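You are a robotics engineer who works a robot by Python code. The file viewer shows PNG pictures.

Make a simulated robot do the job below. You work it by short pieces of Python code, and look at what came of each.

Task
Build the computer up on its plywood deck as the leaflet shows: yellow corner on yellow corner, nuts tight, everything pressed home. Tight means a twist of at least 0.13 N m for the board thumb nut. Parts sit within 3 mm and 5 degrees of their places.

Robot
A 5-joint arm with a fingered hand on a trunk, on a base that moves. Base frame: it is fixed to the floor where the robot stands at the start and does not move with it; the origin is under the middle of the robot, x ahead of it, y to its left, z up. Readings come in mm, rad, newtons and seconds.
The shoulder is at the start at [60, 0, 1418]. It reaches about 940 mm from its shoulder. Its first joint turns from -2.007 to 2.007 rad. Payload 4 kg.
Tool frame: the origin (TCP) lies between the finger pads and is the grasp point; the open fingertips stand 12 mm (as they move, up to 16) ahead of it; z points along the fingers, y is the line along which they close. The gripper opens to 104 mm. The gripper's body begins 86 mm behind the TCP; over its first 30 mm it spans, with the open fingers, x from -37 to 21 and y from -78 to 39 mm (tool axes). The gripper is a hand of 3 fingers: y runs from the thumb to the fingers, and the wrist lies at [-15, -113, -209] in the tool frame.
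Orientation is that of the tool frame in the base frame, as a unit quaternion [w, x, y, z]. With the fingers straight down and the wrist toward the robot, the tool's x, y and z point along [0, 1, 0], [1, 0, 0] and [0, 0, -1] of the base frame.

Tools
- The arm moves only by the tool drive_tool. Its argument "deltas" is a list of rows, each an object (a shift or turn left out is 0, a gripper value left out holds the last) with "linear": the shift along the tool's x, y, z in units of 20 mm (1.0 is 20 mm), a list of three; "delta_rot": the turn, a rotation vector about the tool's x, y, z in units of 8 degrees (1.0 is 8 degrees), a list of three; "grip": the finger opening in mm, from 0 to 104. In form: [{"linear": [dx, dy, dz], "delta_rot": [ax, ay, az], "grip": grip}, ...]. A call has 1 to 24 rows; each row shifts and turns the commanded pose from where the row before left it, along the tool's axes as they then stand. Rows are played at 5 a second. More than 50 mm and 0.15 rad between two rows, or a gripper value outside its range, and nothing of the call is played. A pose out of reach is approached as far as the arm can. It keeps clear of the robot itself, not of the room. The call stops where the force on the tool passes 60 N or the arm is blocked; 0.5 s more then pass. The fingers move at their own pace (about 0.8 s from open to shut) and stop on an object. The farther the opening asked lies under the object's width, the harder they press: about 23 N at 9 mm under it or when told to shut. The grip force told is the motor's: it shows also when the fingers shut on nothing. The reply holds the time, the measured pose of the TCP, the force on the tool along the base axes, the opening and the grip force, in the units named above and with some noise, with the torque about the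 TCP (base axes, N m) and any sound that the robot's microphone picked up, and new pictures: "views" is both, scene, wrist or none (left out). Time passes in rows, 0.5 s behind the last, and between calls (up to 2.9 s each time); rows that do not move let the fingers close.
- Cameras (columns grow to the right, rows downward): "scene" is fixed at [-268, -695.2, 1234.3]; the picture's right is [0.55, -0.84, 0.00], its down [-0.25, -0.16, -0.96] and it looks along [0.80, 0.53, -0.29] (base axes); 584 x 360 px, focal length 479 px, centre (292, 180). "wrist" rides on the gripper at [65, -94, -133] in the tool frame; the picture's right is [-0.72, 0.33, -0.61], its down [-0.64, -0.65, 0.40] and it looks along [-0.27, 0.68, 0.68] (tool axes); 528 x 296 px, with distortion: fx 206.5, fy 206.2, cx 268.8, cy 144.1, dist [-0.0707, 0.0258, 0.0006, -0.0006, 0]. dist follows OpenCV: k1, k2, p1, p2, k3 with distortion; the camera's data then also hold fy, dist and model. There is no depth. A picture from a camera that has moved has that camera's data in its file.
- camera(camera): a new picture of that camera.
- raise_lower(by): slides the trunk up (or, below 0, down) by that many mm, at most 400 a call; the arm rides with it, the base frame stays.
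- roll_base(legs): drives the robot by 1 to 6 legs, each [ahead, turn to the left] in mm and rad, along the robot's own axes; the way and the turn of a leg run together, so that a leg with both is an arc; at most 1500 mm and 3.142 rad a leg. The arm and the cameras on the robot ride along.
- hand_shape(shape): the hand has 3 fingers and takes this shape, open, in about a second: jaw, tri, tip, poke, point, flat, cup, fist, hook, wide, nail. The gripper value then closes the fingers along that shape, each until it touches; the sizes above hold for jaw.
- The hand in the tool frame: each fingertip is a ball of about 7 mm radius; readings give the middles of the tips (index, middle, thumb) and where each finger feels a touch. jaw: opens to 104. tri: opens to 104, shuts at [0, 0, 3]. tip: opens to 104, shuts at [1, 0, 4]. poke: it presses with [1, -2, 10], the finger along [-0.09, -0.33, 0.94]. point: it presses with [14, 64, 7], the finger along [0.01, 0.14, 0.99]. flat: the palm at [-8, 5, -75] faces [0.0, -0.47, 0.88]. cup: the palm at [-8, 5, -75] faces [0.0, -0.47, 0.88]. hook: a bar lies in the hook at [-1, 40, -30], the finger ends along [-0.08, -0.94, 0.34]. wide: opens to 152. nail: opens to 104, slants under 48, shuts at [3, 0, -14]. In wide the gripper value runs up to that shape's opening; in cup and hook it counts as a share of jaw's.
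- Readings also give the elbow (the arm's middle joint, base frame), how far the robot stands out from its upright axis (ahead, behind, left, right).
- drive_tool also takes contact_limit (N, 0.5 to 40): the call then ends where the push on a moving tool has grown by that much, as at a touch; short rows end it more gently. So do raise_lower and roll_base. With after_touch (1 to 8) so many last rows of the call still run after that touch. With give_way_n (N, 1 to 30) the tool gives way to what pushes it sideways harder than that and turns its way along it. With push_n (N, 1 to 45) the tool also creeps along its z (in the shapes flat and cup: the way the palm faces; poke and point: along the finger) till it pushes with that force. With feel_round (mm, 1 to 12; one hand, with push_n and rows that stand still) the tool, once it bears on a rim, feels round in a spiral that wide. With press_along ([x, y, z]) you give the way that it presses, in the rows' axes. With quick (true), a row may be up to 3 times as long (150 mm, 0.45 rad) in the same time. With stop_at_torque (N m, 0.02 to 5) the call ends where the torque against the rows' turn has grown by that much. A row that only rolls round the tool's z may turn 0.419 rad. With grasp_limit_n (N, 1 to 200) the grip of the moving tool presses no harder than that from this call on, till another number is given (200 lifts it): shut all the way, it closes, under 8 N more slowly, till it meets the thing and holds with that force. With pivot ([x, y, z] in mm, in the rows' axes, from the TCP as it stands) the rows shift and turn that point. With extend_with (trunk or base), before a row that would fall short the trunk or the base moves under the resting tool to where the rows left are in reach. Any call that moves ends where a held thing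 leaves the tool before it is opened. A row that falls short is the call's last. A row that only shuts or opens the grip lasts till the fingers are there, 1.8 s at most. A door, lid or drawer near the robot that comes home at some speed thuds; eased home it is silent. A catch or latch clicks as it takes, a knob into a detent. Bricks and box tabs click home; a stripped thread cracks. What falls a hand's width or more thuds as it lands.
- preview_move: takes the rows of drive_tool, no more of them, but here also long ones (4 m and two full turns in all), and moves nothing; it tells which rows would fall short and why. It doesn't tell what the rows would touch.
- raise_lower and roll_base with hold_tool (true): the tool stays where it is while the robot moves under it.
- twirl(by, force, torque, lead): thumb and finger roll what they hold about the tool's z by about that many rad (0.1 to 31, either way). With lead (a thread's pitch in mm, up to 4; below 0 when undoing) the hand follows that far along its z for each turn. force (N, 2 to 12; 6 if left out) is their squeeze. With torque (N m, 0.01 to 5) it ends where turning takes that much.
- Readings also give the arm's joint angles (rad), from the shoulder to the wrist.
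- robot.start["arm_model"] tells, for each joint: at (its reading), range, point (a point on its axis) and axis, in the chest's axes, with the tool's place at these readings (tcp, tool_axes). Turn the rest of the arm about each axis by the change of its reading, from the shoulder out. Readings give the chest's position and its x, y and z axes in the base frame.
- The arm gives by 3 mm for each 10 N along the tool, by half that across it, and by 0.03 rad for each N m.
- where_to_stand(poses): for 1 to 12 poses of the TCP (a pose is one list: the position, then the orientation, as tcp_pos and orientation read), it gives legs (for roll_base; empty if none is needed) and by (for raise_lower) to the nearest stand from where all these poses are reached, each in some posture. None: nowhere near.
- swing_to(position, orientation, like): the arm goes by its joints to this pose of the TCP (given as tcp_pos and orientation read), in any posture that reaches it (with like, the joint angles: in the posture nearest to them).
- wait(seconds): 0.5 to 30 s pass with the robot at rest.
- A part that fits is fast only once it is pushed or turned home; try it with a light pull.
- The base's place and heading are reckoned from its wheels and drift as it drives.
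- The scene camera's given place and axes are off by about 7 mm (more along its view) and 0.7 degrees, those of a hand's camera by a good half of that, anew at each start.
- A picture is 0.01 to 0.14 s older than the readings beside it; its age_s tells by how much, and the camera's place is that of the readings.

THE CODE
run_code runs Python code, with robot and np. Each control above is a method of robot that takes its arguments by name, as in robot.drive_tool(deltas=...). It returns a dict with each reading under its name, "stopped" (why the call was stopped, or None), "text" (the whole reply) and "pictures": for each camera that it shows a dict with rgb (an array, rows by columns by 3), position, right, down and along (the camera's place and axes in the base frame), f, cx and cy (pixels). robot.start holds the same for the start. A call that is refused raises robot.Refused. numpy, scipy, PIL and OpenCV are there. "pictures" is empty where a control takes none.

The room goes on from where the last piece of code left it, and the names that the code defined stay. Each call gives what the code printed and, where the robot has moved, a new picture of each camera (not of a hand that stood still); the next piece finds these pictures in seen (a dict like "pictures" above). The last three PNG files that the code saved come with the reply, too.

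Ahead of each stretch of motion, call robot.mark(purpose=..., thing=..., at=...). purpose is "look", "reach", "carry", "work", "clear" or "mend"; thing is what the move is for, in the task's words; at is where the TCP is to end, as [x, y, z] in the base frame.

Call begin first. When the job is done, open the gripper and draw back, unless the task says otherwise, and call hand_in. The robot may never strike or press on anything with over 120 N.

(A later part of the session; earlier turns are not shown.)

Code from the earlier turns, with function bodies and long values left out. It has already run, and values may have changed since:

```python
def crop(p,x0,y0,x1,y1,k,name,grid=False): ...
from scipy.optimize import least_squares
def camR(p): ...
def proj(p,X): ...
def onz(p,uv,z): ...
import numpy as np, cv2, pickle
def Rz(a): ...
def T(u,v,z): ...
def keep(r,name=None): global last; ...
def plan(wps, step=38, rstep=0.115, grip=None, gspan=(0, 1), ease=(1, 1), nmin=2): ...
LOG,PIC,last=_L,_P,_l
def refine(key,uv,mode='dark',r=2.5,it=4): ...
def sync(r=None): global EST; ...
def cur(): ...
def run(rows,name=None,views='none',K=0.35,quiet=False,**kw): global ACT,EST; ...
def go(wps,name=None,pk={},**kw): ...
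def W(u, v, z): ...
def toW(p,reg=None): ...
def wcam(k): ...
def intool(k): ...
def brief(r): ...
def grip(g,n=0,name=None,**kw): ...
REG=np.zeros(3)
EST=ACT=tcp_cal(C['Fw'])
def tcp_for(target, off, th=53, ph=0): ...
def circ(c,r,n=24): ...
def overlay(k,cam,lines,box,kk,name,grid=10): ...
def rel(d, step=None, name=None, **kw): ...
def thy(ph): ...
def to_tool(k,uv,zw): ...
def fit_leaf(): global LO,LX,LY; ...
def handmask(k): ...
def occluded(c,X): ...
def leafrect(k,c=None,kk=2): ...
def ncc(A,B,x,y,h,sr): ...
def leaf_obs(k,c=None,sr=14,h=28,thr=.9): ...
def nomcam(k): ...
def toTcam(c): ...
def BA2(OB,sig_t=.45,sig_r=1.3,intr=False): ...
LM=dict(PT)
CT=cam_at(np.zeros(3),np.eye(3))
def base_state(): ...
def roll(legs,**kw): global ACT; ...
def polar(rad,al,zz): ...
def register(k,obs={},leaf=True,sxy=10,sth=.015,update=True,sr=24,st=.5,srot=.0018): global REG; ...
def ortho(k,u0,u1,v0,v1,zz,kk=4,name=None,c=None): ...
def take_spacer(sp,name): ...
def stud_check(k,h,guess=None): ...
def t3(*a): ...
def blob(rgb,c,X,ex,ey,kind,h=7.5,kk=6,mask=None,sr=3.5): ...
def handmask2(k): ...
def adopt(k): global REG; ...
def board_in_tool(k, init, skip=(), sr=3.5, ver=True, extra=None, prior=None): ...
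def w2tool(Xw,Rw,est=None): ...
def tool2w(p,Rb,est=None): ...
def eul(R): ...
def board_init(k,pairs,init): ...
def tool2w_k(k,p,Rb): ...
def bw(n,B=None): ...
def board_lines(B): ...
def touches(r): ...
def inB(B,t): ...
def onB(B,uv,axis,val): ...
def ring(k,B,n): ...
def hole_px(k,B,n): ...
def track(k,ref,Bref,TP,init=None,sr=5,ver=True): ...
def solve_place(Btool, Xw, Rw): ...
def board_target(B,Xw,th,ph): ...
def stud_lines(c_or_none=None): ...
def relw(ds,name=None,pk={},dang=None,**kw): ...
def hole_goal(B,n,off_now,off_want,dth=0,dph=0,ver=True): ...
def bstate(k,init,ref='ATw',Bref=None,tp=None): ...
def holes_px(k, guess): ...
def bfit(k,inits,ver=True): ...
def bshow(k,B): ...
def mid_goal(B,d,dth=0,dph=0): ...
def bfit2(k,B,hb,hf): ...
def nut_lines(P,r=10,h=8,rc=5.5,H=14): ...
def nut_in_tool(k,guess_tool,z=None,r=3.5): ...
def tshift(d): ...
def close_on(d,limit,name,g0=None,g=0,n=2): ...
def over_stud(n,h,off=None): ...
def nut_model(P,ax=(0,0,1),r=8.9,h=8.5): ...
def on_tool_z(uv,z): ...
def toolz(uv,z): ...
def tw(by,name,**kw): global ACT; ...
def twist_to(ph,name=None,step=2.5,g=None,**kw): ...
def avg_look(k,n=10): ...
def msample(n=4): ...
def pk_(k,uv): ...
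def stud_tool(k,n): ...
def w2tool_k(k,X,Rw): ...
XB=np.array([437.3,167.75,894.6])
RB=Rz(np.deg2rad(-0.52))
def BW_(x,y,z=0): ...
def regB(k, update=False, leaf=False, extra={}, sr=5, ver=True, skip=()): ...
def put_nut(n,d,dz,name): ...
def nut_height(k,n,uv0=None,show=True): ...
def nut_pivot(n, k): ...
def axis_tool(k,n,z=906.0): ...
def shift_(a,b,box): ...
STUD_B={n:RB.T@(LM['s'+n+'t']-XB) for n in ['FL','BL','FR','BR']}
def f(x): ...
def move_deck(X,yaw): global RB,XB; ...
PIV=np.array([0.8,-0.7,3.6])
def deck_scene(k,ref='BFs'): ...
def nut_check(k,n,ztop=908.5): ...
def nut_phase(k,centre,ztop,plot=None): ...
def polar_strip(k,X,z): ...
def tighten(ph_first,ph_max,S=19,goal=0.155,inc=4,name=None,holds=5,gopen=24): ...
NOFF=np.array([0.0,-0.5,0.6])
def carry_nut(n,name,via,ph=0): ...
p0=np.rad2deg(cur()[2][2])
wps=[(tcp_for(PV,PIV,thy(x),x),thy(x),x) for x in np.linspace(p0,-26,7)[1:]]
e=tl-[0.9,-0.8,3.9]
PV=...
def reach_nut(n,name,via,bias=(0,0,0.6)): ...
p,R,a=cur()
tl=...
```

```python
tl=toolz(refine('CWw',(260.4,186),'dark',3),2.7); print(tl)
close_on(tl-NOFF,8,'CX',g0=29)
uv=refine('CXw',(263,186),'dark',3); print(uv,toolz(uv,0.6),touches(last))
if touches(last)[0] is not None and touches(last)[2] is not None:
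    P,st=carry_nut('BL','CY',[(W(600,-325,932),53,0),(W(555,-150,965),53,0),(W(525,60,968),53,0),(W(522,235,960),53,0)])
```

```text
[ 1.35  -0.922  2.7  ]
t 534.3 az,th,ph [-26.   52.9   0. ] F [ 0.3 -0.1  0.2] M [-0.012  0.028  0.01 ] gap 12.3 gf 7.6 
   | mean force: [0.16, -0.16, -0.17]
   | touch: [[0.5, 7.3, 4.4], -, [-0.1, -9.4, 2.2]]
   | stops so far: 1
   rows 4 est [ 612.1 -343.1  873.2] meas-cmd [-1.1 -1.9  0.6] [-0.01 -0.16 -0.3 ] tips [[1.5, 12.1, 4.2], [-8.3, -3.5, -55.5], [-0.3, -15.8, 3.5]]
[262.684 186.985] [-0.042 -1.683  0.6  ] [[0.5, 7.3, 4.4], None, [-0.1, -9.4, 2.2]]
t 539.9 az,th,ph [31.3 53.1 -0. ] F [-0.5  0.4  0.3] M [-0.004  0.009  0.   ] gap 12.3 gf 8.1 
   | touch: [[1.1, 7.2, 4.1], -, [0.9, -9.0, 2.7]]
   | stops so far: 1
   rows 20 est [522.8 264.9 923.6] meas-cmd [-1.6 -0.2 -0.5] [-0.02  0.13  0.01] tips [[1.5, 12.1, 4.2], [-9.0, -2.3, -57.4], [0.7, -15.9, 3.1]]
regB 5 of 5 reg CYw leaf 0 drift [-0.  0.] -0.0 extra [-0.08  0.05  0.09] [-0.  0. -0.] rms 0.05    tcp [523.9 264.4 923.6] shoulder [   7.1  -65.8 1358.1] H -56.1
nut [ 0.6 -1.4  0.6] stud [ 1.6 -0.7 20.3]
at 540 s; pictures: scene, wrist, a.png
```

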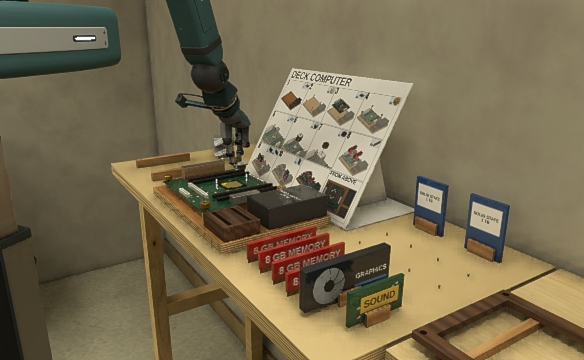

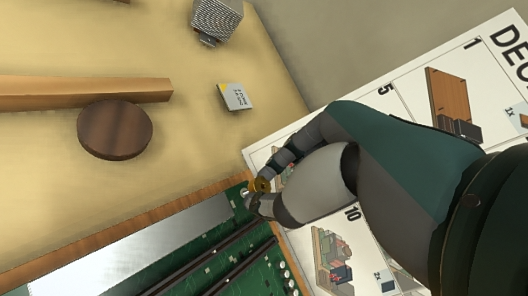

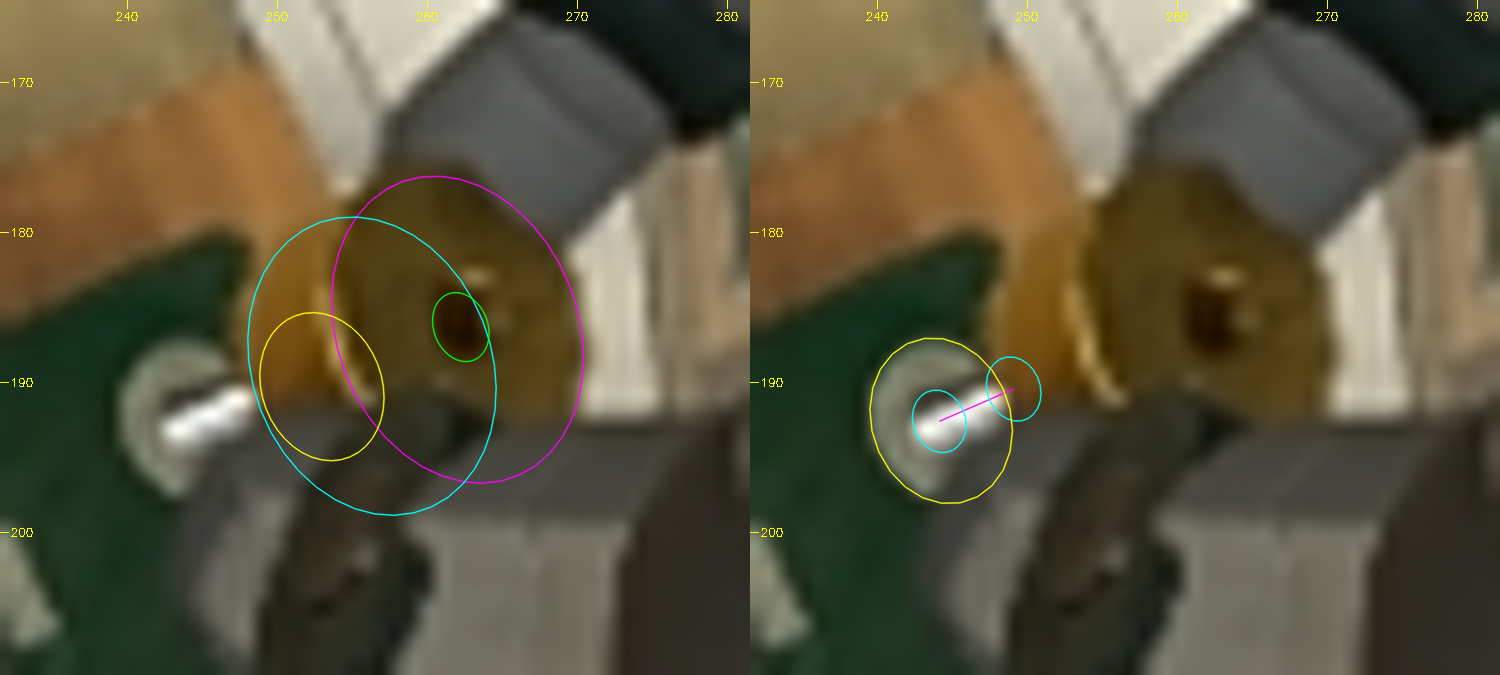

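```python
st=put_nut('BL',(0.2,0.5),13.2,'CZ'); print(touches(last))
```

```text
t 542.0 az,th,ph [31.2 53.  -0. ] F [0.8 1.4 0.6] M [ 0.016 -0.037 -0.02 ] gap 12.3 gf 8.3 
   | touch: [[2.0, 7.0, 2.4], -, [1.0, -11.1, 2.2]]
   | stops so far: 1
   rows 9 est [523.5 265.4 910.7] meas-cmd [1.1 0.1 0.8] [ 0.03 -0.05  0.05] tips [[2.2, 8.5, 2.5], [-9.0, -2.3, -57.4], [0.9, -13.4, 2.4]]
regB 4 of 4 reg CZw leaf 0 drift [-0.1  0.2] -0.02 extra [ 0.32 -0.2  -0.36] [-0.  -0.1  0. ] rms 0.12    tcp [525.2 265.1 910.7] shoulder [   7.1  -65.5 1358.1] H -56.09
stud [ 1.6 -2.2  8. ] None
[[2.0, 7.0, 2.4], None, [1.0, -11.1, 2.2]]
at 542 s; pictures: scene, wrist, a.png
```

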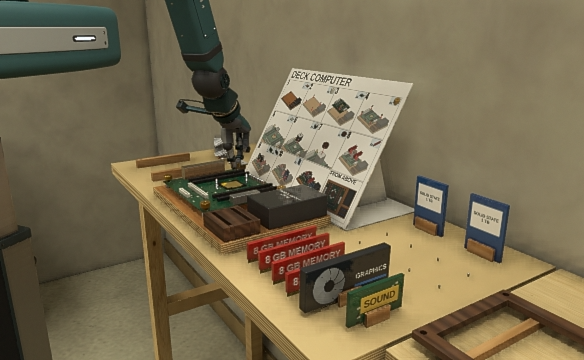

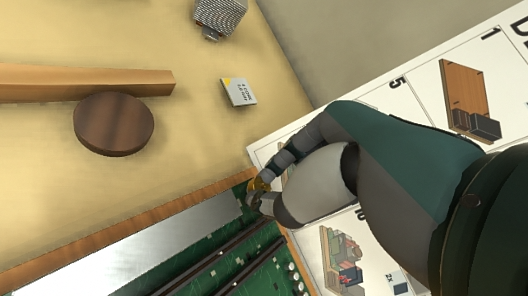

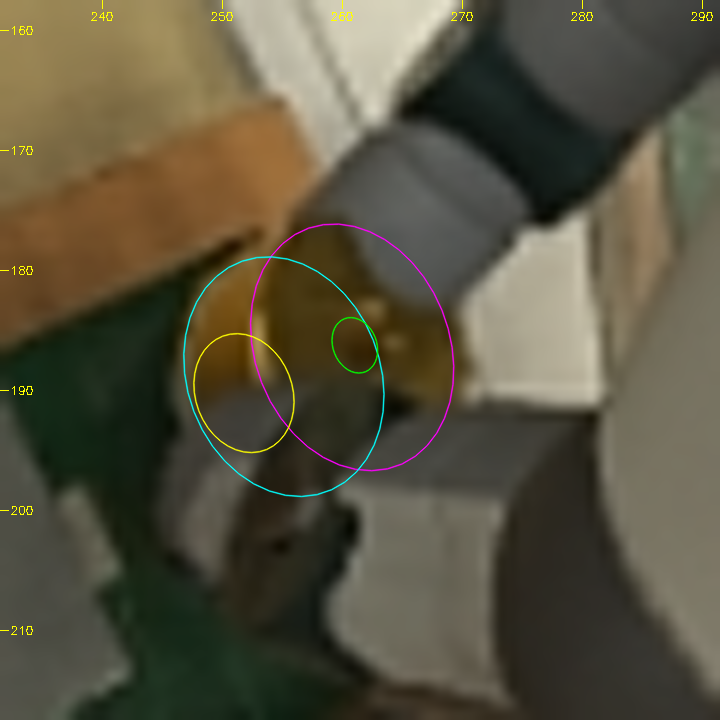

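```python
robot.mark(purpose='work',thing='thumb nut',at=list(over_stud('BL',-8)))
tl=axis_tool('CZw','BL',908.8); p,R,a=cur(); PV=p+R@tl
rows,_=plan([(tcp_for(PV,PIV,thy(-13),-13),thy(-13),-13)],rstep=.06,step=5)
run([dict(grip=27)]+rows,'DA'); print(touches(last))
tl=nut_check('DAw','BL',911.7)
```

```text
t 544.5 az,th,ph [ 32.2  52.4 -12.7] F [ 0.5  0.6 -0.9] M [-0.022  0.001 -0.02 ] gap 28.3 gf 0.1 
   | stops so far: 1
   rows 7 est [521.7 265.9 912.1] meas-cmd [0.4 0.1 0.3] [ 0.07  0.1  -0.18] tips [[1.8, 19.2, 3.2], [-8.1, -2.6, -46.9], [-0.2, -21.3, 3.0]]
[None, None, None]
regB 4 of 4 reg DAw leaf 0 drift [ 0. -0.] 0.0 extra [ 0.14 -0.06 -0.13] [ 0.   0.1 -0.1] rms 0.21    tcp [522.8 265.9 912.1] shoulder [   7.1  -65.8 1358.1] H -56.09
axis in tool [ 0.3 -0.6  3.5] hole off [-0.2  0.1  0. ]
at 544 s; pictures: scene, wrist, a.png
```

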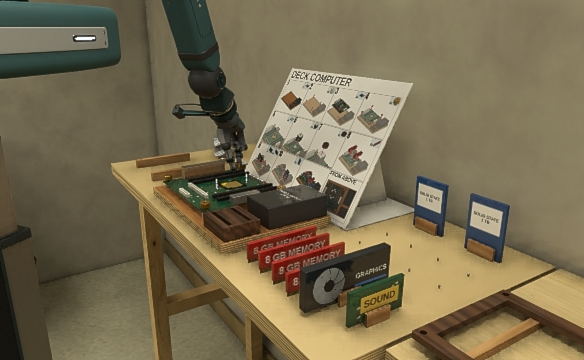

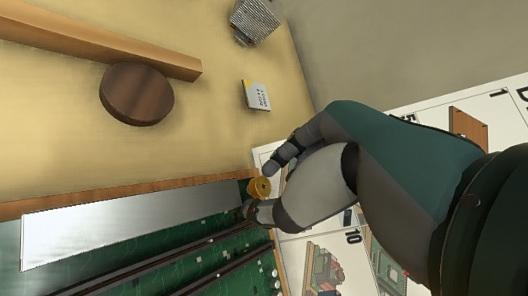

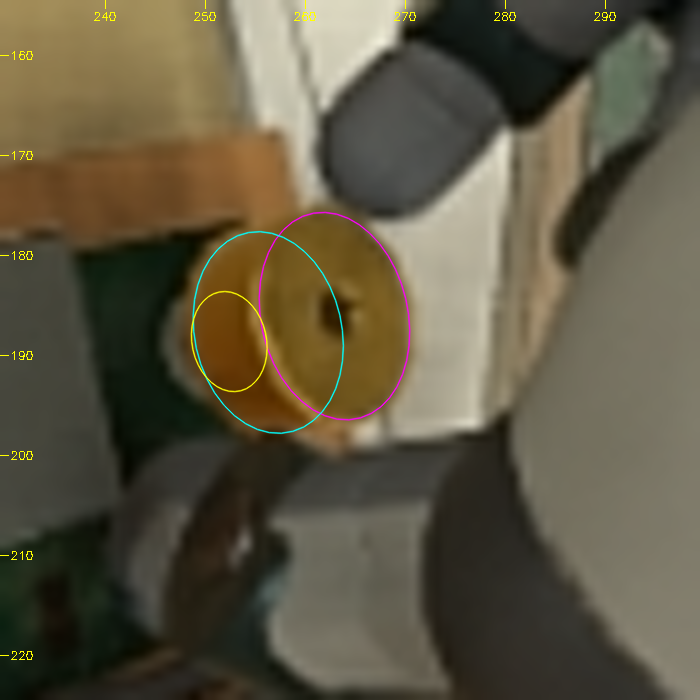

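```python
r=tw(24,'DB',lead=0.7,torque=0.06,force=7)
print(r['text'][-200:])
tl=nut_check('DBw','BL',909.0)
```

```text
t 600.1 az,th,ph [ 32.1  52.4 -12.8] F [ 1.   0.7 -0.2] M [ 0.035 -0.007 -0.02 ] gap 12.1 gf 8.9 STOP
   | mean force: [1.26, 0.24, 0.13]
   | touch: [[-0.3, 7.7, 4.1], -, [-0.8, -9.6, 3.1]]
   | stops so far: 1
   | fingers rolled: 18.518
   | strokes: 24
   | stopped: the wrist has no room to roll
fingers rolled 18.518
tcp [523.  265.4 908.5] [[0.5, 12.5, 4.5], [-8.7, -2.1, -60.1], [-0.4, -14.6, 2.7]]
: [-26.2, -3.3, 1358.0]
chest axes: [[0.1822, -0.9833, 0.0], [0.9833, 0.1822, -0.0004], [0.0004, 0.0001, 1.0]]
stops so far: 1
fingers rolled: 18.518
strokes: 24
stopped: the wrist has no room to roll
regB 4 of 4 reg DBw leaf 0 drift [-0.   0.1] -0.01 extra [ 0.65 -0.24 -0.57] [ 0.1 -0.2  0.2] rms 0.29    tcp [523.9 266.4 908.5] shoulder [   7.3  -65.8 1358.1] H -56.1
axis in tool [ 0.7 -1.7  3.3] hole off [-0.1  0.2  0. ]
at 600 s; pictures: scene, wrist, a.png
```

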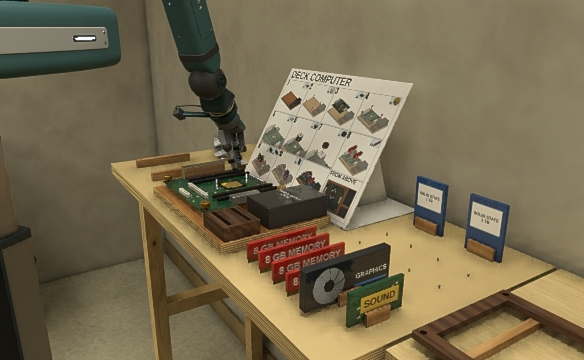

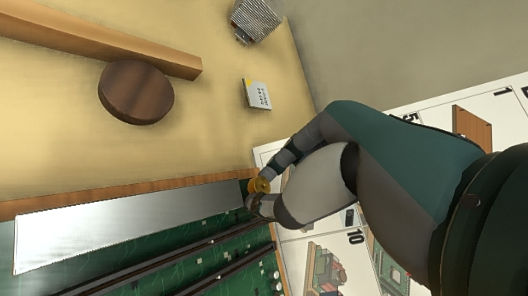

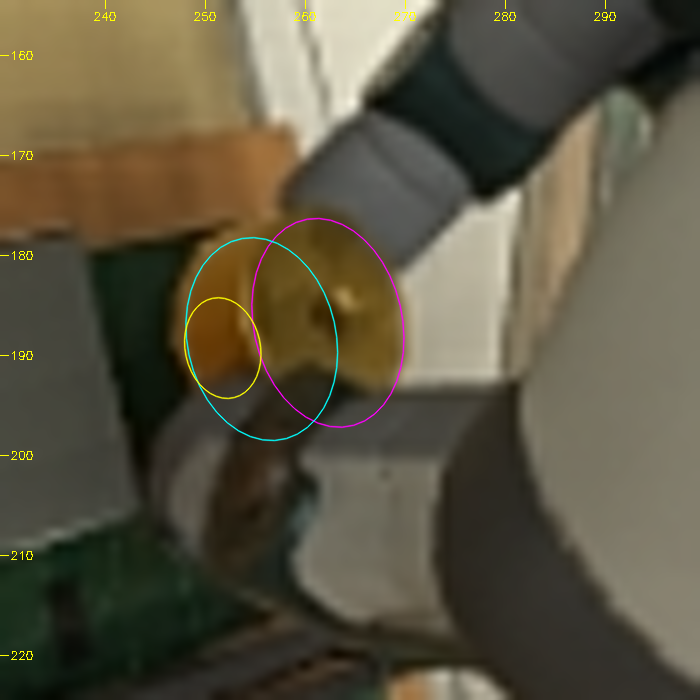

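```python
def nut_check(k,n,ztop=909.0):
    S=LM['s'+n+'t']
    try: regB(k)
    except Exception as e:
        c=wcam(k); uv=refine(k,refine(k,proj(c,np.r_[S[:2],ztop]),'dark',3.5),'dark',2.5)
        register(k,obs={tuple(np.r_[S[:2],ztop]):tuple(uv)},leaf=False,update=False,st=.3)
    tl=axis_tool(k,n,ztop-3); c=wcam(k); uv=refine(k,proj(c,np.r_[S[:2],ztop]),'dark',2.5); e=onz(c,uv,ztop)-np.r_[S[:2],ztop]
    print('axis in tool',tl.round(1),'hole off',e.round(1))
    overlay(k,c,nut_lines(np.r_[S[:2],ztop],8.9,8.5,4.5),(230,155,300,225),10,'a.png'); return tl
def roll_open(ph,name,g=None):
    p0=np.rad2deg(cur()[2][2]); wps=[(tcp_for(PV,PIV,thy(x),x),thy(x),x) for x in np.linspace(p0,ph,6)[1:]]
    rows,_=plan(wps,rstep=.12,step=5)
    return run(([dict(grip=g)] if g else [])+rows,name)
p,R,a=cur(); PV=p+R@(tl+[0.3,0.3,-0.2])
roll_open(-42,'DC',28); print(touches(last))
tl=nut_check('DCw','BL')
```

```text
t 602.8 az,th,ph [ 34.1  44.8 -42.3] F [-0.8  0.6  1. ] M [-0.017  0.015 -0.02 ] gap 29.3 gf 0.0 
   | touch: [-, -, [4.3, -27.1, 8.4]]
   | stops so far: 1
   rows 8 est [520.5 266.1 909.5] meas-cmd [-1.3  0.2  2.1] [-0.22  0.02  0.34] tips [[-0.6, 21.8, 4.3], [-8.3, -4.8, -47.9], [0.3, -21.1, 2.3]]
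[None, None, [4.3, -27.1, 8.4]]
regB 8 of 8 reg DCw leaf 0 drift [-0.  0.] -0.0 extra [ 1.36 -0.03 -0.48] [ 0.  -0.1  0.1] rms 0.08    tcp [520.1 266.6 909.5] shoulder [   6.9  -65.7 1358.1] H -56.09
axis in tool [ 0.1 -0.4  5.6] hole off [0.4 0.6 0. ]
at 603 s; pictures: scene, wrist, a.png
```

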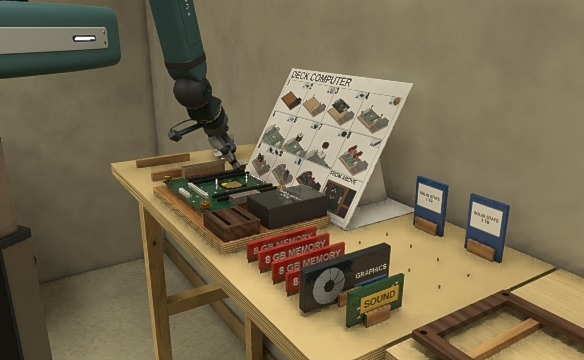

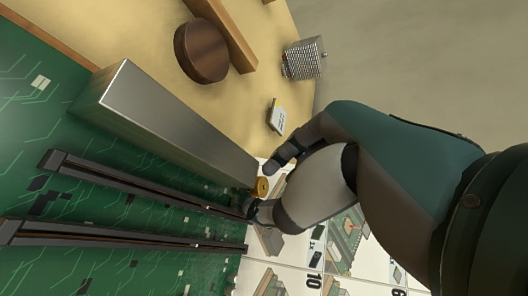

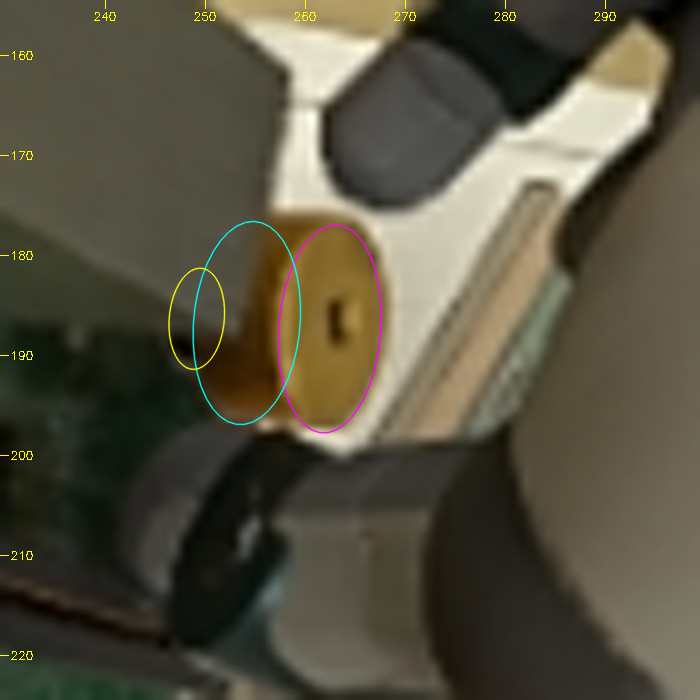

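```python
log=tighten(-18,3,S=19,inc=10.5,goal=0.16,name='DD',holds=2,gopen=23)
print(touches(last)); tl=nut_check('DDw','BL')
```

```text
-18.0 Mz -0.09 F [1.4, -2.6, 0.7] idx [7.3, 12.6, 4.0] th [-1.6, -14.4, 1.4] gf 19.3 
-7.5 Mz 0.03 F [3.1, -4.3, 0.6] idx [5.4, 12.0, 4.5] th [-1.1, -13.7, 2.8] gf 18.9 
3.0 Mz 0.14 F [1.0, -5.2, 2.7] idx [5.8, 10.7, 3.9] th [0.2, -14.2, 3.5] gf 19.1 
2.9 Mz 0.08 F [0.0, -6.1, 2.8] idx [5.8, 10.7, 3.9] th [0.2, -14.2, 3.5] gf 19.2 
2.9 Mz 0.12 F [1.0, -4.5, 2.5] idx [5.8, 10.7, 3.9] th [0.2, -14.2, 3.5] gf 18.8 
bad False done False best3 0.113
t 611.8 az,th,ph [31.1 52.8  2.9] F [-0.  -0.2 -0.1] M [-0.005 -0.013 -0.01 ] gap 23.2 gf 0.0 
   | mean force: [0.25, -1.16, 0.59]
   | stops so far: 1
   rows 1 est [522.7 264.5 909.4] meas-cmd [-0.1  1.1  0. ] [ 0.04  0.04 -0.06] tips [[0.9, 17.9, 3.8], [-9.4, -4.0, -49.3], [-0.1, -19.4, 3.3]]
[None, None, None]
regB 4 of 4 reg DDw leaf 0 drift [-0.   0.1] -0.01 extra [-0.05  0.04  0.06] [-0.  0. -0.] rms 0.08    tcp [524.  265.4 909.4] shoulder [   7.1  -65.8 1358.1] H -56.09
axis in tool [ 0.6 -1.3  3.3] hole off [-0.3  0.3  0. ]
at 612 s; pictures: scene, wrist, a.png
```

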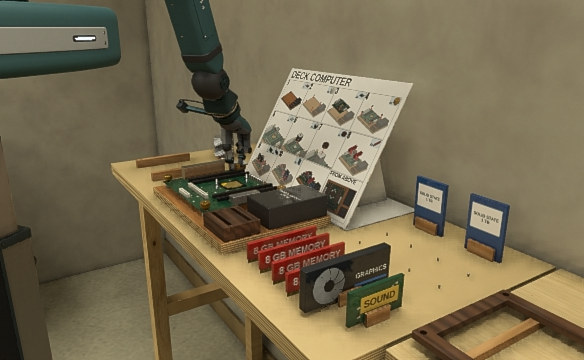

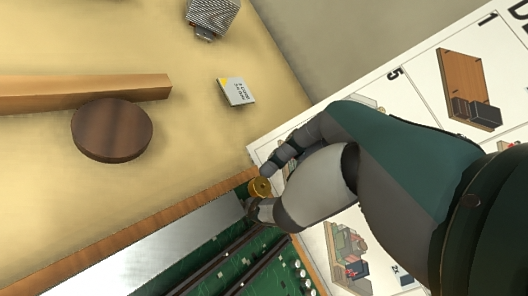

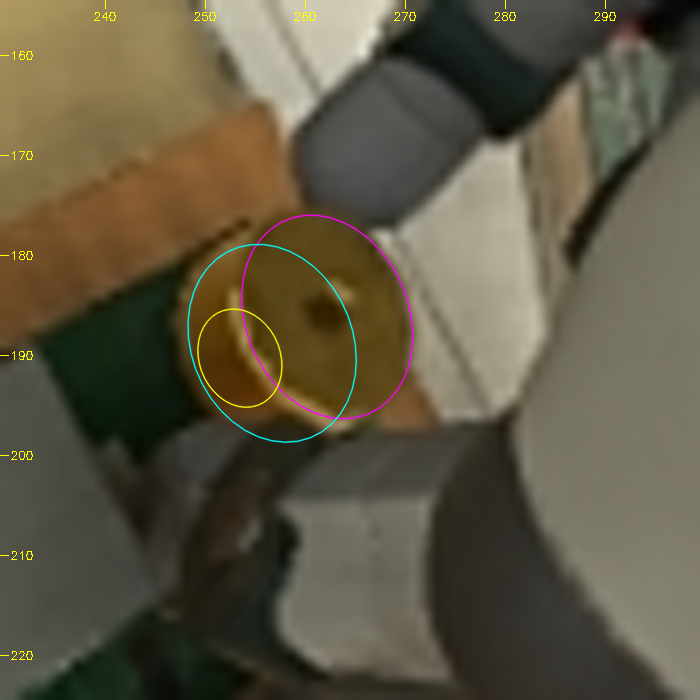

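```python
p,R,a=cur(); PV=p+R@(tl+[0.3,0.1,0.1])
roll_open(-30,'DE',None); print(touches(last))
tl=nut_check('DEw','BL')
e=tl-[0.7,-0.8,3.9]; print(e)
if np.abs(e).max()>0.8:
    p,R,a=cur(); PV=PV+R@e*.7; go([(tcp_for(PV,PIV,thy(-30),-30),thy(-30),-30)],pk=dict(nmin=1),quiet=True)
log=tighten(-9,6,S=20,inc=7.5,goal=0.165,name='DF',holds=5,gopen=23)
print(touches(last)); tl=nut_check('DFw','BL')
```

```text
t 613.7 az,th,ph [ 33.3  49.1 -29.8] F [ 0.7 -0.  -0.3] M [ 0.004 -0.009 -0.02 ] gap 22.1 gf 0.0 
   | stops so far: 1
   rows 7 est [521.2 265.8 909.6] meas-cmd [ 0.   0.6 -0.1] [ 0.03  0.14 -0.05] tips [[-0.5, 19.2, 4.7], [-9.3, -4.3, -47.4], [0.1, -19.3, 3.0]]
[None, None, None]
regB 4 of 4 reg DEw leaf 0 drift [-0.   0.1] -0.01 extra [-0.07  0.01  0.04] [-0. -0. -0.] rms 0.04    tcp [522.7 266.5 909.6] shoulder [   7.1  -65.8 1358.1] H -56.09
axis in tool [ 0.7 -1.   3.5] hole off [-0.2  0.4  0. ]
[ 0.018 -0.235 -0.41 ]
-8.8 Mz 0.08 F [1.3, 0.9, 0.5] idx [0.5, 11.9, 4.2] th [-1.8, -13.7, 2.7] gf 20.3 
-1.4 Mz 0.1 F [2.6, 0.7, -0.7] idx [0.5, 11.9, 4.2] th [-3.5, -13.7, 2.6] gf 20.2 
6.0 Mz 0.14 F [2.4, 2.0, -0.2] idx [0.5, 11.9, 4.2] th [-1.8, -13.6, 1.8] gf 19.8 
6.0 Mz 0.13 F [2.8, 1.2, 0.1] idx [0.5, 11.9, 4.2] th [-0.4, -13.4, 1.4] gf 19.8 
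6.0 Mz 0.16 F [2.1, 0.9, 0.6] idx [0.5, 11.9, 4.2] th [-0.4, -13.4, 1.4] gf 20.6 
6.0 Mz 0.12 F [2.6, 0.2, 0.6] idx [0.5, 11.9, 4.2] th [-0.4, -13.4, 1.4] gf 20.2 
6.0 Mz 0.11 F [1.3, 0.8, 1.6] idx [0.5, 11.9, 4.2] th [-0.4, -13.4, 1.4] gf 20.2 
6.0 Mz 0.09 F [1.9, 0.8, -0.2] idx [0.5, 11.9, 4.2] th [0.6, -13.7, 3.0] gf 20.0 
bad False done False best3 0.143
t 622.7 az,th,ph [30.9 53.   5.9] F [ 0.2  0.1 -0.2] M [-0.062  0.017  0.   ] gap 23.4 gf 0.1 
   | mean force: [0.95, -0.12, 0.01]
   | stops so far: 1
   rows 1 est [521.8 264.2 909. ] meas-cmd [-0.1 -0.2  0.1] [-0.01  0.14 -0.12] tips [[0.2, 18.2, 4.1], [-10.0, -4.1, -51.4], [-0.8, -20.2, 2.7]]
[None, None, None]
regB 4 of 4 reg DFw leaf 0 drift [-0.  0.] -0.0 extra [ 0.07 -0.06 -0.09] [ 0.  -0.1  0.1] rms 0.04    tcp [523.3 263.9 909. ] shoulder [   7.1  -65.8 1358.1] H -56.1
axis in tool [ 1.5 -0.1  3.2] hole off [-0.3  0.1  0. ]
at 623 s; pictures: scene, wrist, a.png
```

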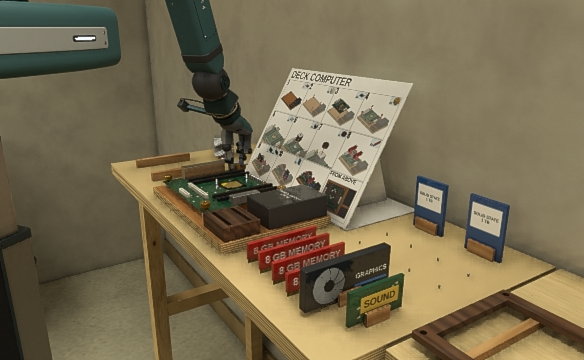

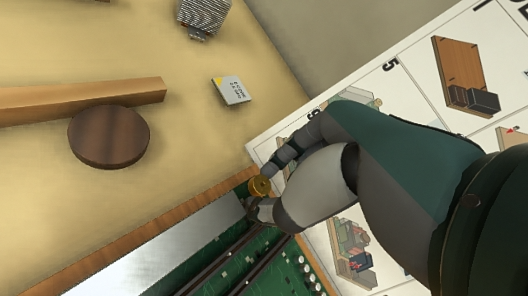

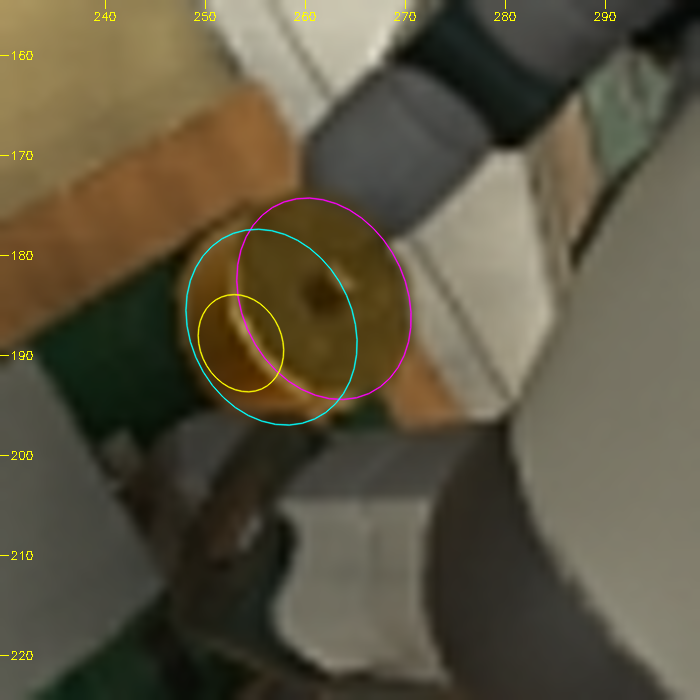

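```python
p,R,a=cur(); PV=p+R@(tl+[0.0,0.0,-0.2])
roll_open(-32,'DG',None); print(touches(last))
tl=nut_check('DGw','BL')
e=tl-[0.7,-0.8,3.9]; print(e)
if np.abs(e).max()>0.8:
    p,R,a=cur(); PV=PV+R@e*.7; go([(tcp_for(PV,PIV,thy(-32),-32),thy(-32),-32)],pk=dict(nmin=1),quiet=True)
log=tighten(-10,10,S=20,inc=6.7,goal=0.165,name='DH',holds=4,gopen=22)
print(touches(last)); tl=nut_check('DHw','BL')
```

```text
t 624.8 az,th,ph [ 33.4  48.5 -31.8] F [ 0.1  0.4 -0.4] M [-0.021  0.024  0.01 ] gap 23.4 gf 0.0 
   | stops so far: 1
   rows 8 est [520.7 266.4 909.8] meas-cmd [-0.5 -0.6  0.1] [ 0.04  0.12 -0.09] tips [[0.5, 18.3, 3.7], [-8.2, -4.0, -46.1], [-0.8, -20.2, 2.7]]
[None, None, None]
regB 5 of 5 reg DGw leaf 0 drift [ 0. -0.] 0.0 extra [ 0.02 -0.   -0.02] [-0.1 -0.1 -0.1] rms 0.08    tcp [522.  266.1 909.8] shoulder [   7.1  -65.8 1358.1] H -56.1
axis in tool [ 0.6 -0.4  3.8] hole off [-0.3  0.2  0. ]
[-0.097  0.386 -0.063]
-10.0 Mz 0.05 F [3.2, -7.0, 0.2] idx [3.8, 11.1, 3.6] th [-3.1, -13.4, 3.5] gf 19.9 
-3.4 Mz 0.06 F [1.0, -8.0, -1.2] idx [3.9, 11.1, 4.4] th [0.1, -14.3, 2.2] gf 20.5 
3.4 Mz 0.16 F [-1.9, -8.3, -1.7] idx [4.7, 10.2, 3.9] th [0.1, -14.3, 2.2] gf 19.9 
10.0 Mz 0.11 F [-4.9, -4.3, -0.1] idx [3.3, -3.2, -1.1] th [4.3, -9.4, 1.8] gf 19.8 
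10.0 Mz 0.0 F [-1.0, 0.8, -0.4] idx [1.2, 3.8, 3.2] th [0.1, -10.8, 2.5] gf 14.6 
10.0 Mz -0.02 F [1.0, -0.5, 0.3] idx [3.4, -6.0, 0.6] th [-5.1, -1.6, 1.4] gf 16.4 
bad True done False best3 0.11
t 633.6 az,th,ph [30.9 52.7 10.4] F [0.5 1.4 1.3] M [-0.021  0.024 -0.02 ] gap 23.2 gf 0.1 
   | mean force: [0.4, 0.74, 1.13]
   | stops so far: 1
   rows 1 est [522.1 266.9 911.7] meas-cmd [ 0.3 -0.3  0.9] [-0.04  0.04 -0.11] tips [[-0.1, 17.5, 4.0], [-8.3, -2.9, -46.6], [1.0, -17.8, 3.6]]
[None, None, None]
regB few 2
regB 1 of 2 reg DHw leaf 0 drift [1.1 0.7] 0.01 extra [-0.01  0.01 -0.  ] [ 0.  0. -0.] rms 0.0    tcp [521.1 266.1 911.7] shoulder [   7.1  -66.  1358.7] H -56.09
axis in tool [-1.8  1.1  5.6] hole off [ 2.8 -3.4  0. ]
at 634 s; pictures: scene, wrist, a.png
```

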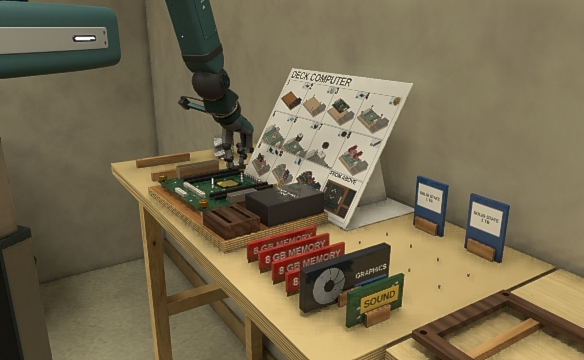

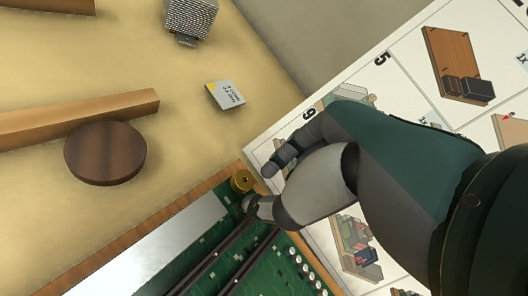

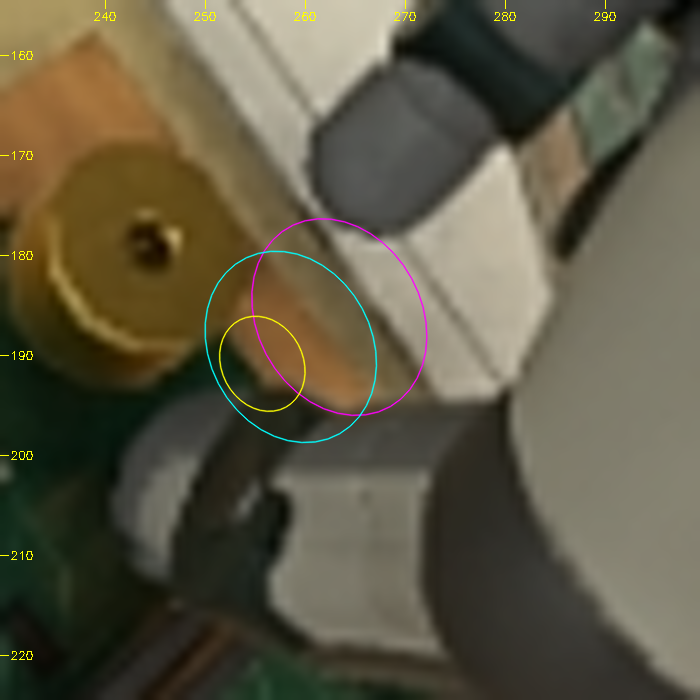

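```python
sync(); ACT=EST
k='DHw'; PIC[k].pop('fix',None); register(k,update=False)
c=wcam(k); Nw=onz(c,refine(k,(244.5,179),'dark',3),909.0); print('BL nut',Nw, 'was',LM['sBLt'])
crop(PIC['DHs'],140,150,340,260,7,'a.png',10); crop(PIC['DGs'],140,150,340,260,7,'b.png',10)
```

```text
reg DHw leaf 9 drift [-3.1  0.7] -0.09 extra [-0.23  0.2   0.36] [ 0.3  0.7 -0.1] rms 0.07 []
   tcp [523.7 266.2 911.7] shoulder [   7.1  -66.  1358.7] H -56.09
BL nut [512.802 279.761 909.   ] was [522.504 265.398 903.2  ]
at 634 s; pictures: a.png, b.png
```

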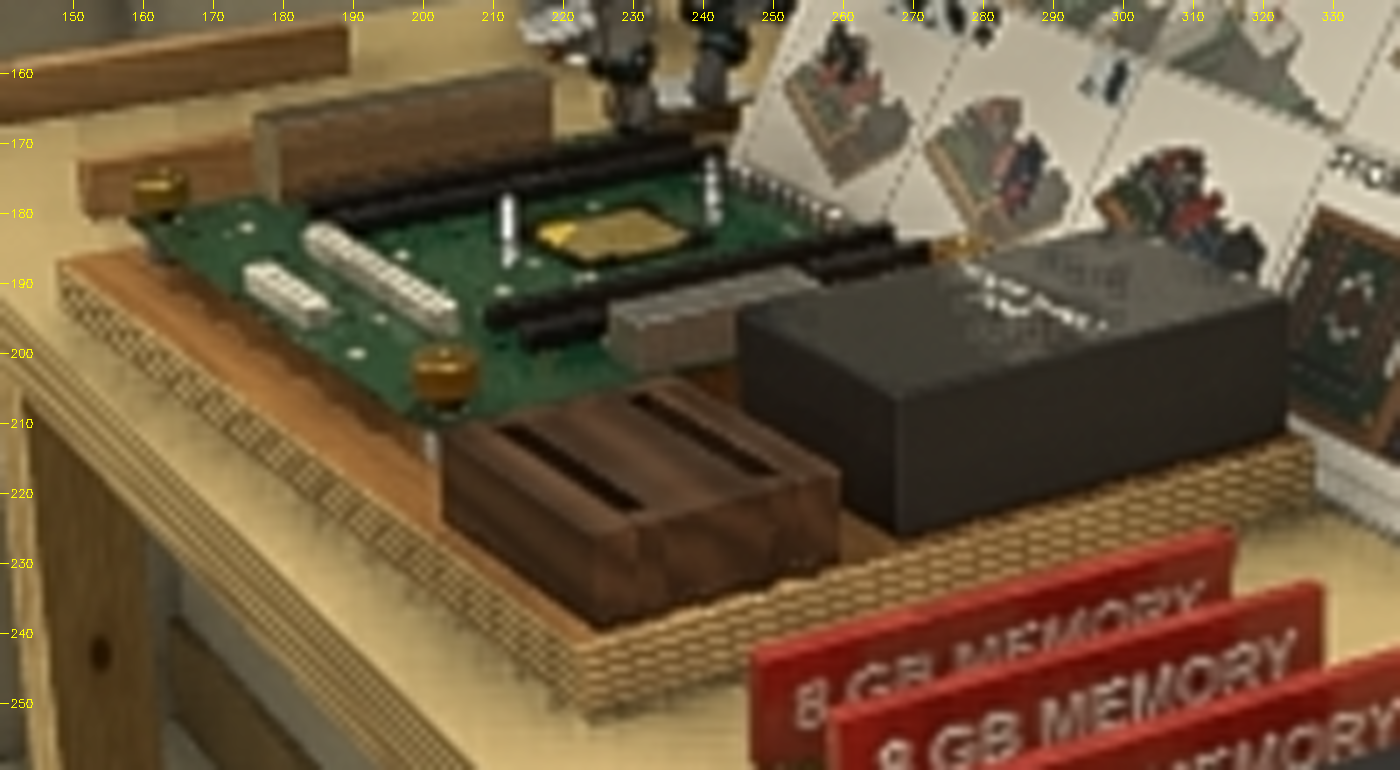

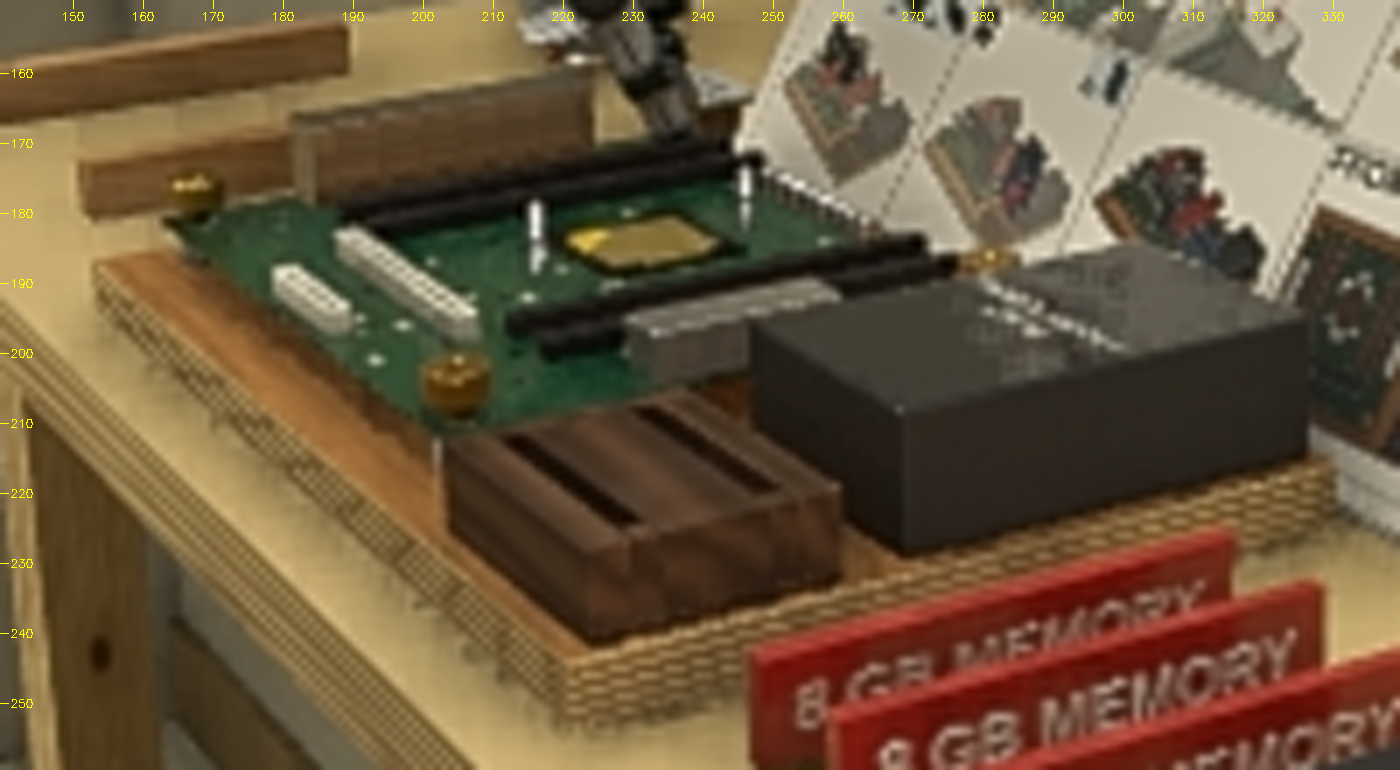

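```python
cs=wcam('CBs')
nutpx=lambda k,uv: np.array(uv,float)
dF=[('FL',np.array([162.3,175.3])-[167.5,175.5]),('FR',np.array([203.2,201.3])-[204.8,202.3]),('BR',np.array([277.3,184.3])-[281,186.4])]
def f(x):
    Xn=np.r_[x[:2],894.6]; Rn=Rz(np.deg2rad(x[2])); out=list((Xn+Rn@STUD_B['BL']-Nw)[:2]/0.4)
    for n,d in dF: out+=list((proj(cs,Xn+Rn@STUD_B[n])-proj(cs,LM['s'+n+'t'])-d)/0.3)
    return out
s=least_squares(f,[433,172,2.5]); print(s.x,np.round(s.fun,1))
move_deck((s.x[0],s.x[1],894.6),s.x[2])
B=board_in_tool('DHw',w2tool_k('DHw',XB,RB)); X,Rw=tool2w_k('DHw',*B); print(X,eul(Rw))
c=wcam('DHw'); M=camR(CT).T@camR(c); tl=CT['position']+M@(np.r_[Nw[:2],906.0]-c['position']); p,R,a=cur(); PV=p+R@tl; print(tl)
robot.mark(purpose='mend',thing='thumb nut',at=list(PV+[0,0,3.6]))
tg=tcp_for(PV,PIV,thy(-28),-28)
go([(p+[0,0,12],thy(5),5),(tg+[0,0,14],thy(-20),-20),(tg+[0,0,7],thy(-28),-28),(tg,thy(-28),-28)],'DI',pk=dict(rstep=.11,step=6,grip=27,gspan=(0.2,.5)))
tl=nut_check('DIw','BL'); print(touches(last))
```

```text
[433.322 171.634   2.95 ] [ 0.   0.1  0.3  0.5  0.2 -0.3 -0.4  0.9]
board DHw n 6 good 6 med 0.05 shift [ 0.33 -0.67  0.4 ] turn deg [-0.03  0.11  0.35] sd [0.3  0.11 0.87 9.33 5.03 2.4 ]
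[432.564 171.713 894.243] [0.1  0.04 2.6 ]
[16.004 -4.718  6.989]
t 636.1 az,th,ph [ 34.8  49.8 -28.2] F [-0.6 -0.1  0.6] M [-0.047  0.034  0.   ] gap 27.6 gf 0.1 
   | stops so far: 1
   rows 11 est [511.4 280.9 910.3] meas-cmd [-0.4 -0.2 -1.2] [-0.23  0.09  0.18] tips [[-0.4, 21.7, 4.0], [-8.3, -2.9, -46.6], [0.2, -21.3, 2.8]]
regB 4 of 4 reg DIw leaf 0 drift [-0.   0.1] -0.01 extra [-0.31  0.07  0.22] [-0.1  0.2 -0.2] rms 0.1    tcp [512.5 280.7 910.3] shoulder [   7.1  -65.9 1358.7] H -56.09
axis in tool [ 0.5 -0.6  4. ] hole off [0.5 0.6 0. ]
[None, None, None]
at 636 s; pictures: scene, wrist, a.png
```

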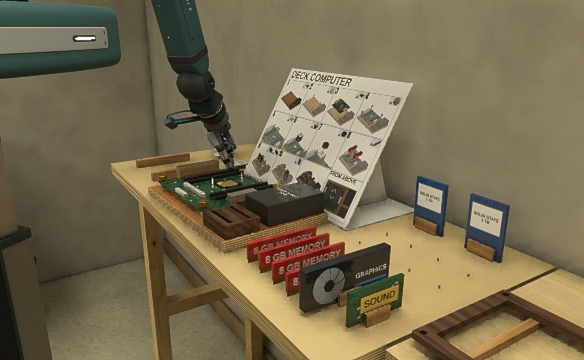

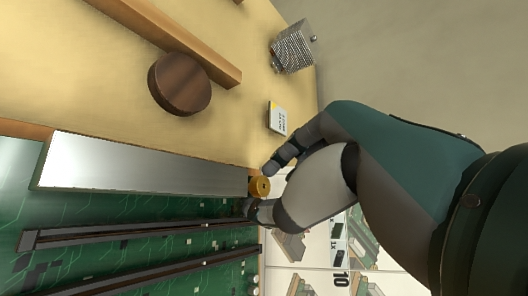

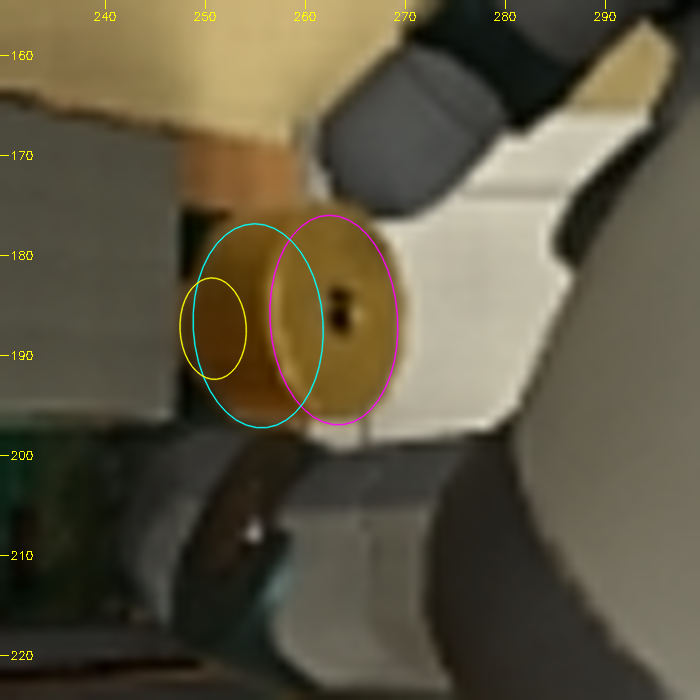

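```python
def tighten2(ph_max,S=19,goal=0.158,inc=6,name=None,holds=4,gopen=23):
    global PV
    log=[]; ph=np.rad2deg(cur()[2][2]); nh=0; first=True
    while True:
        F=np.array(last['force']); Fh=np.r_[F[:2],0] if not first else np.zeros(3); t=last['fingertips']
        if np.linalg.norm(Fh)>2.5: PV=PV+Fh*0.18
        if first: ph+=10; twist_to(ph,g=0,grasp_limit_n=S,step=2.8,quiet=True); first=False
        elif ph<ph_max-.5 and log[-1]<goal+.015 and t[0][0]<3.6: ph=min(ph+inc,ph_max); twist_to(ph,step=3,quiet=True)
        else:
            nh+=1
            if nh>holds: break
            twist_to(ph,quiet=True) if np.linalg.norm(Fh)>2.5 else keep(robot.wait(seconds=0.5))
        t=last['fingertips']; log.append(last['moment'][2]); F=np.array(last['force'])
        print(round(ph,1),'Mz',last['moment'][2],'F',last['force'],'idx',t[0],'th',t[2],'gf',last['grip_force'],last['stopped'] or '')
        if t[0][1]<10.6 or t[2][1]>-12.3 or t[2][0]-t[0][0]>3.5 or np.linalg.norm(F[:2])>7.5 or last['stopped']: print('abort'); break
        if len(log)>=3 and np.mean(log[-3:])>=goal: print('done'); break
    print('best3',max([np.mean(log[i:i+3]) for i in range(max(1,len(log)-2))]).round(3))
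    sync(); grip(gopen,0,name); return log
robot.mark(purpose='work',thing='thumb nut',at=list(PV+[0,0,3.6]))
p,R,a=cur(); PV=p+R@np.array([0.6,-0.2,3.8])
log=tighten2(10,name='DJ')
print(touches(last)); tl=nut_check('DJw','BL')
```

```text
-18.0 Mz 0.04 F [1.5, -1.2, -0.3] idx [0.8, 10.9, 3.1] th [10.9, -9.9, 2.1] gf 19.0 
abort
best3 0.04
t 640.3 az,th,ph [ 34.2  51.3 -18.2] F [1.3 8.7 0. ] M [ 0.017 -0.015 -0.05 ] gap 30.9 gf 0.0 
   | mean force: [6.71, 6.32, 0.29]
   | touch: [-, -, [-12.4, -35.8, 4.4]]
   | stops so far: 1
   rows 1 est [513.3 280.8 909.7] meas-cmd [0.8 3.6 0.7] [ 0.21 -0.11 -0.13] tips [[0.2, 18.7, 5.3], [-9.1, -4.2, -47.0], [-5.7, -30.3, 2.8]]
[None, None, [-12.4, -35.8, 4.4]]
regB few 0
reg DJw leaf 0 drift [-1.  -0.3] 0.01 extra [ 0. -0.  0.] [-0. -0.  0.] rms 0.0 [[0.0, -0.0]]
   tcp [514.3 281.  909.7] shoulder [   7.1  -64.4 1358.3] H -56.11
axis in tool [ 1.1 -1.9  3.6] hole off [ 0. -0.  0.]
at 641 s; pictures: scene, wrist, a.png
```

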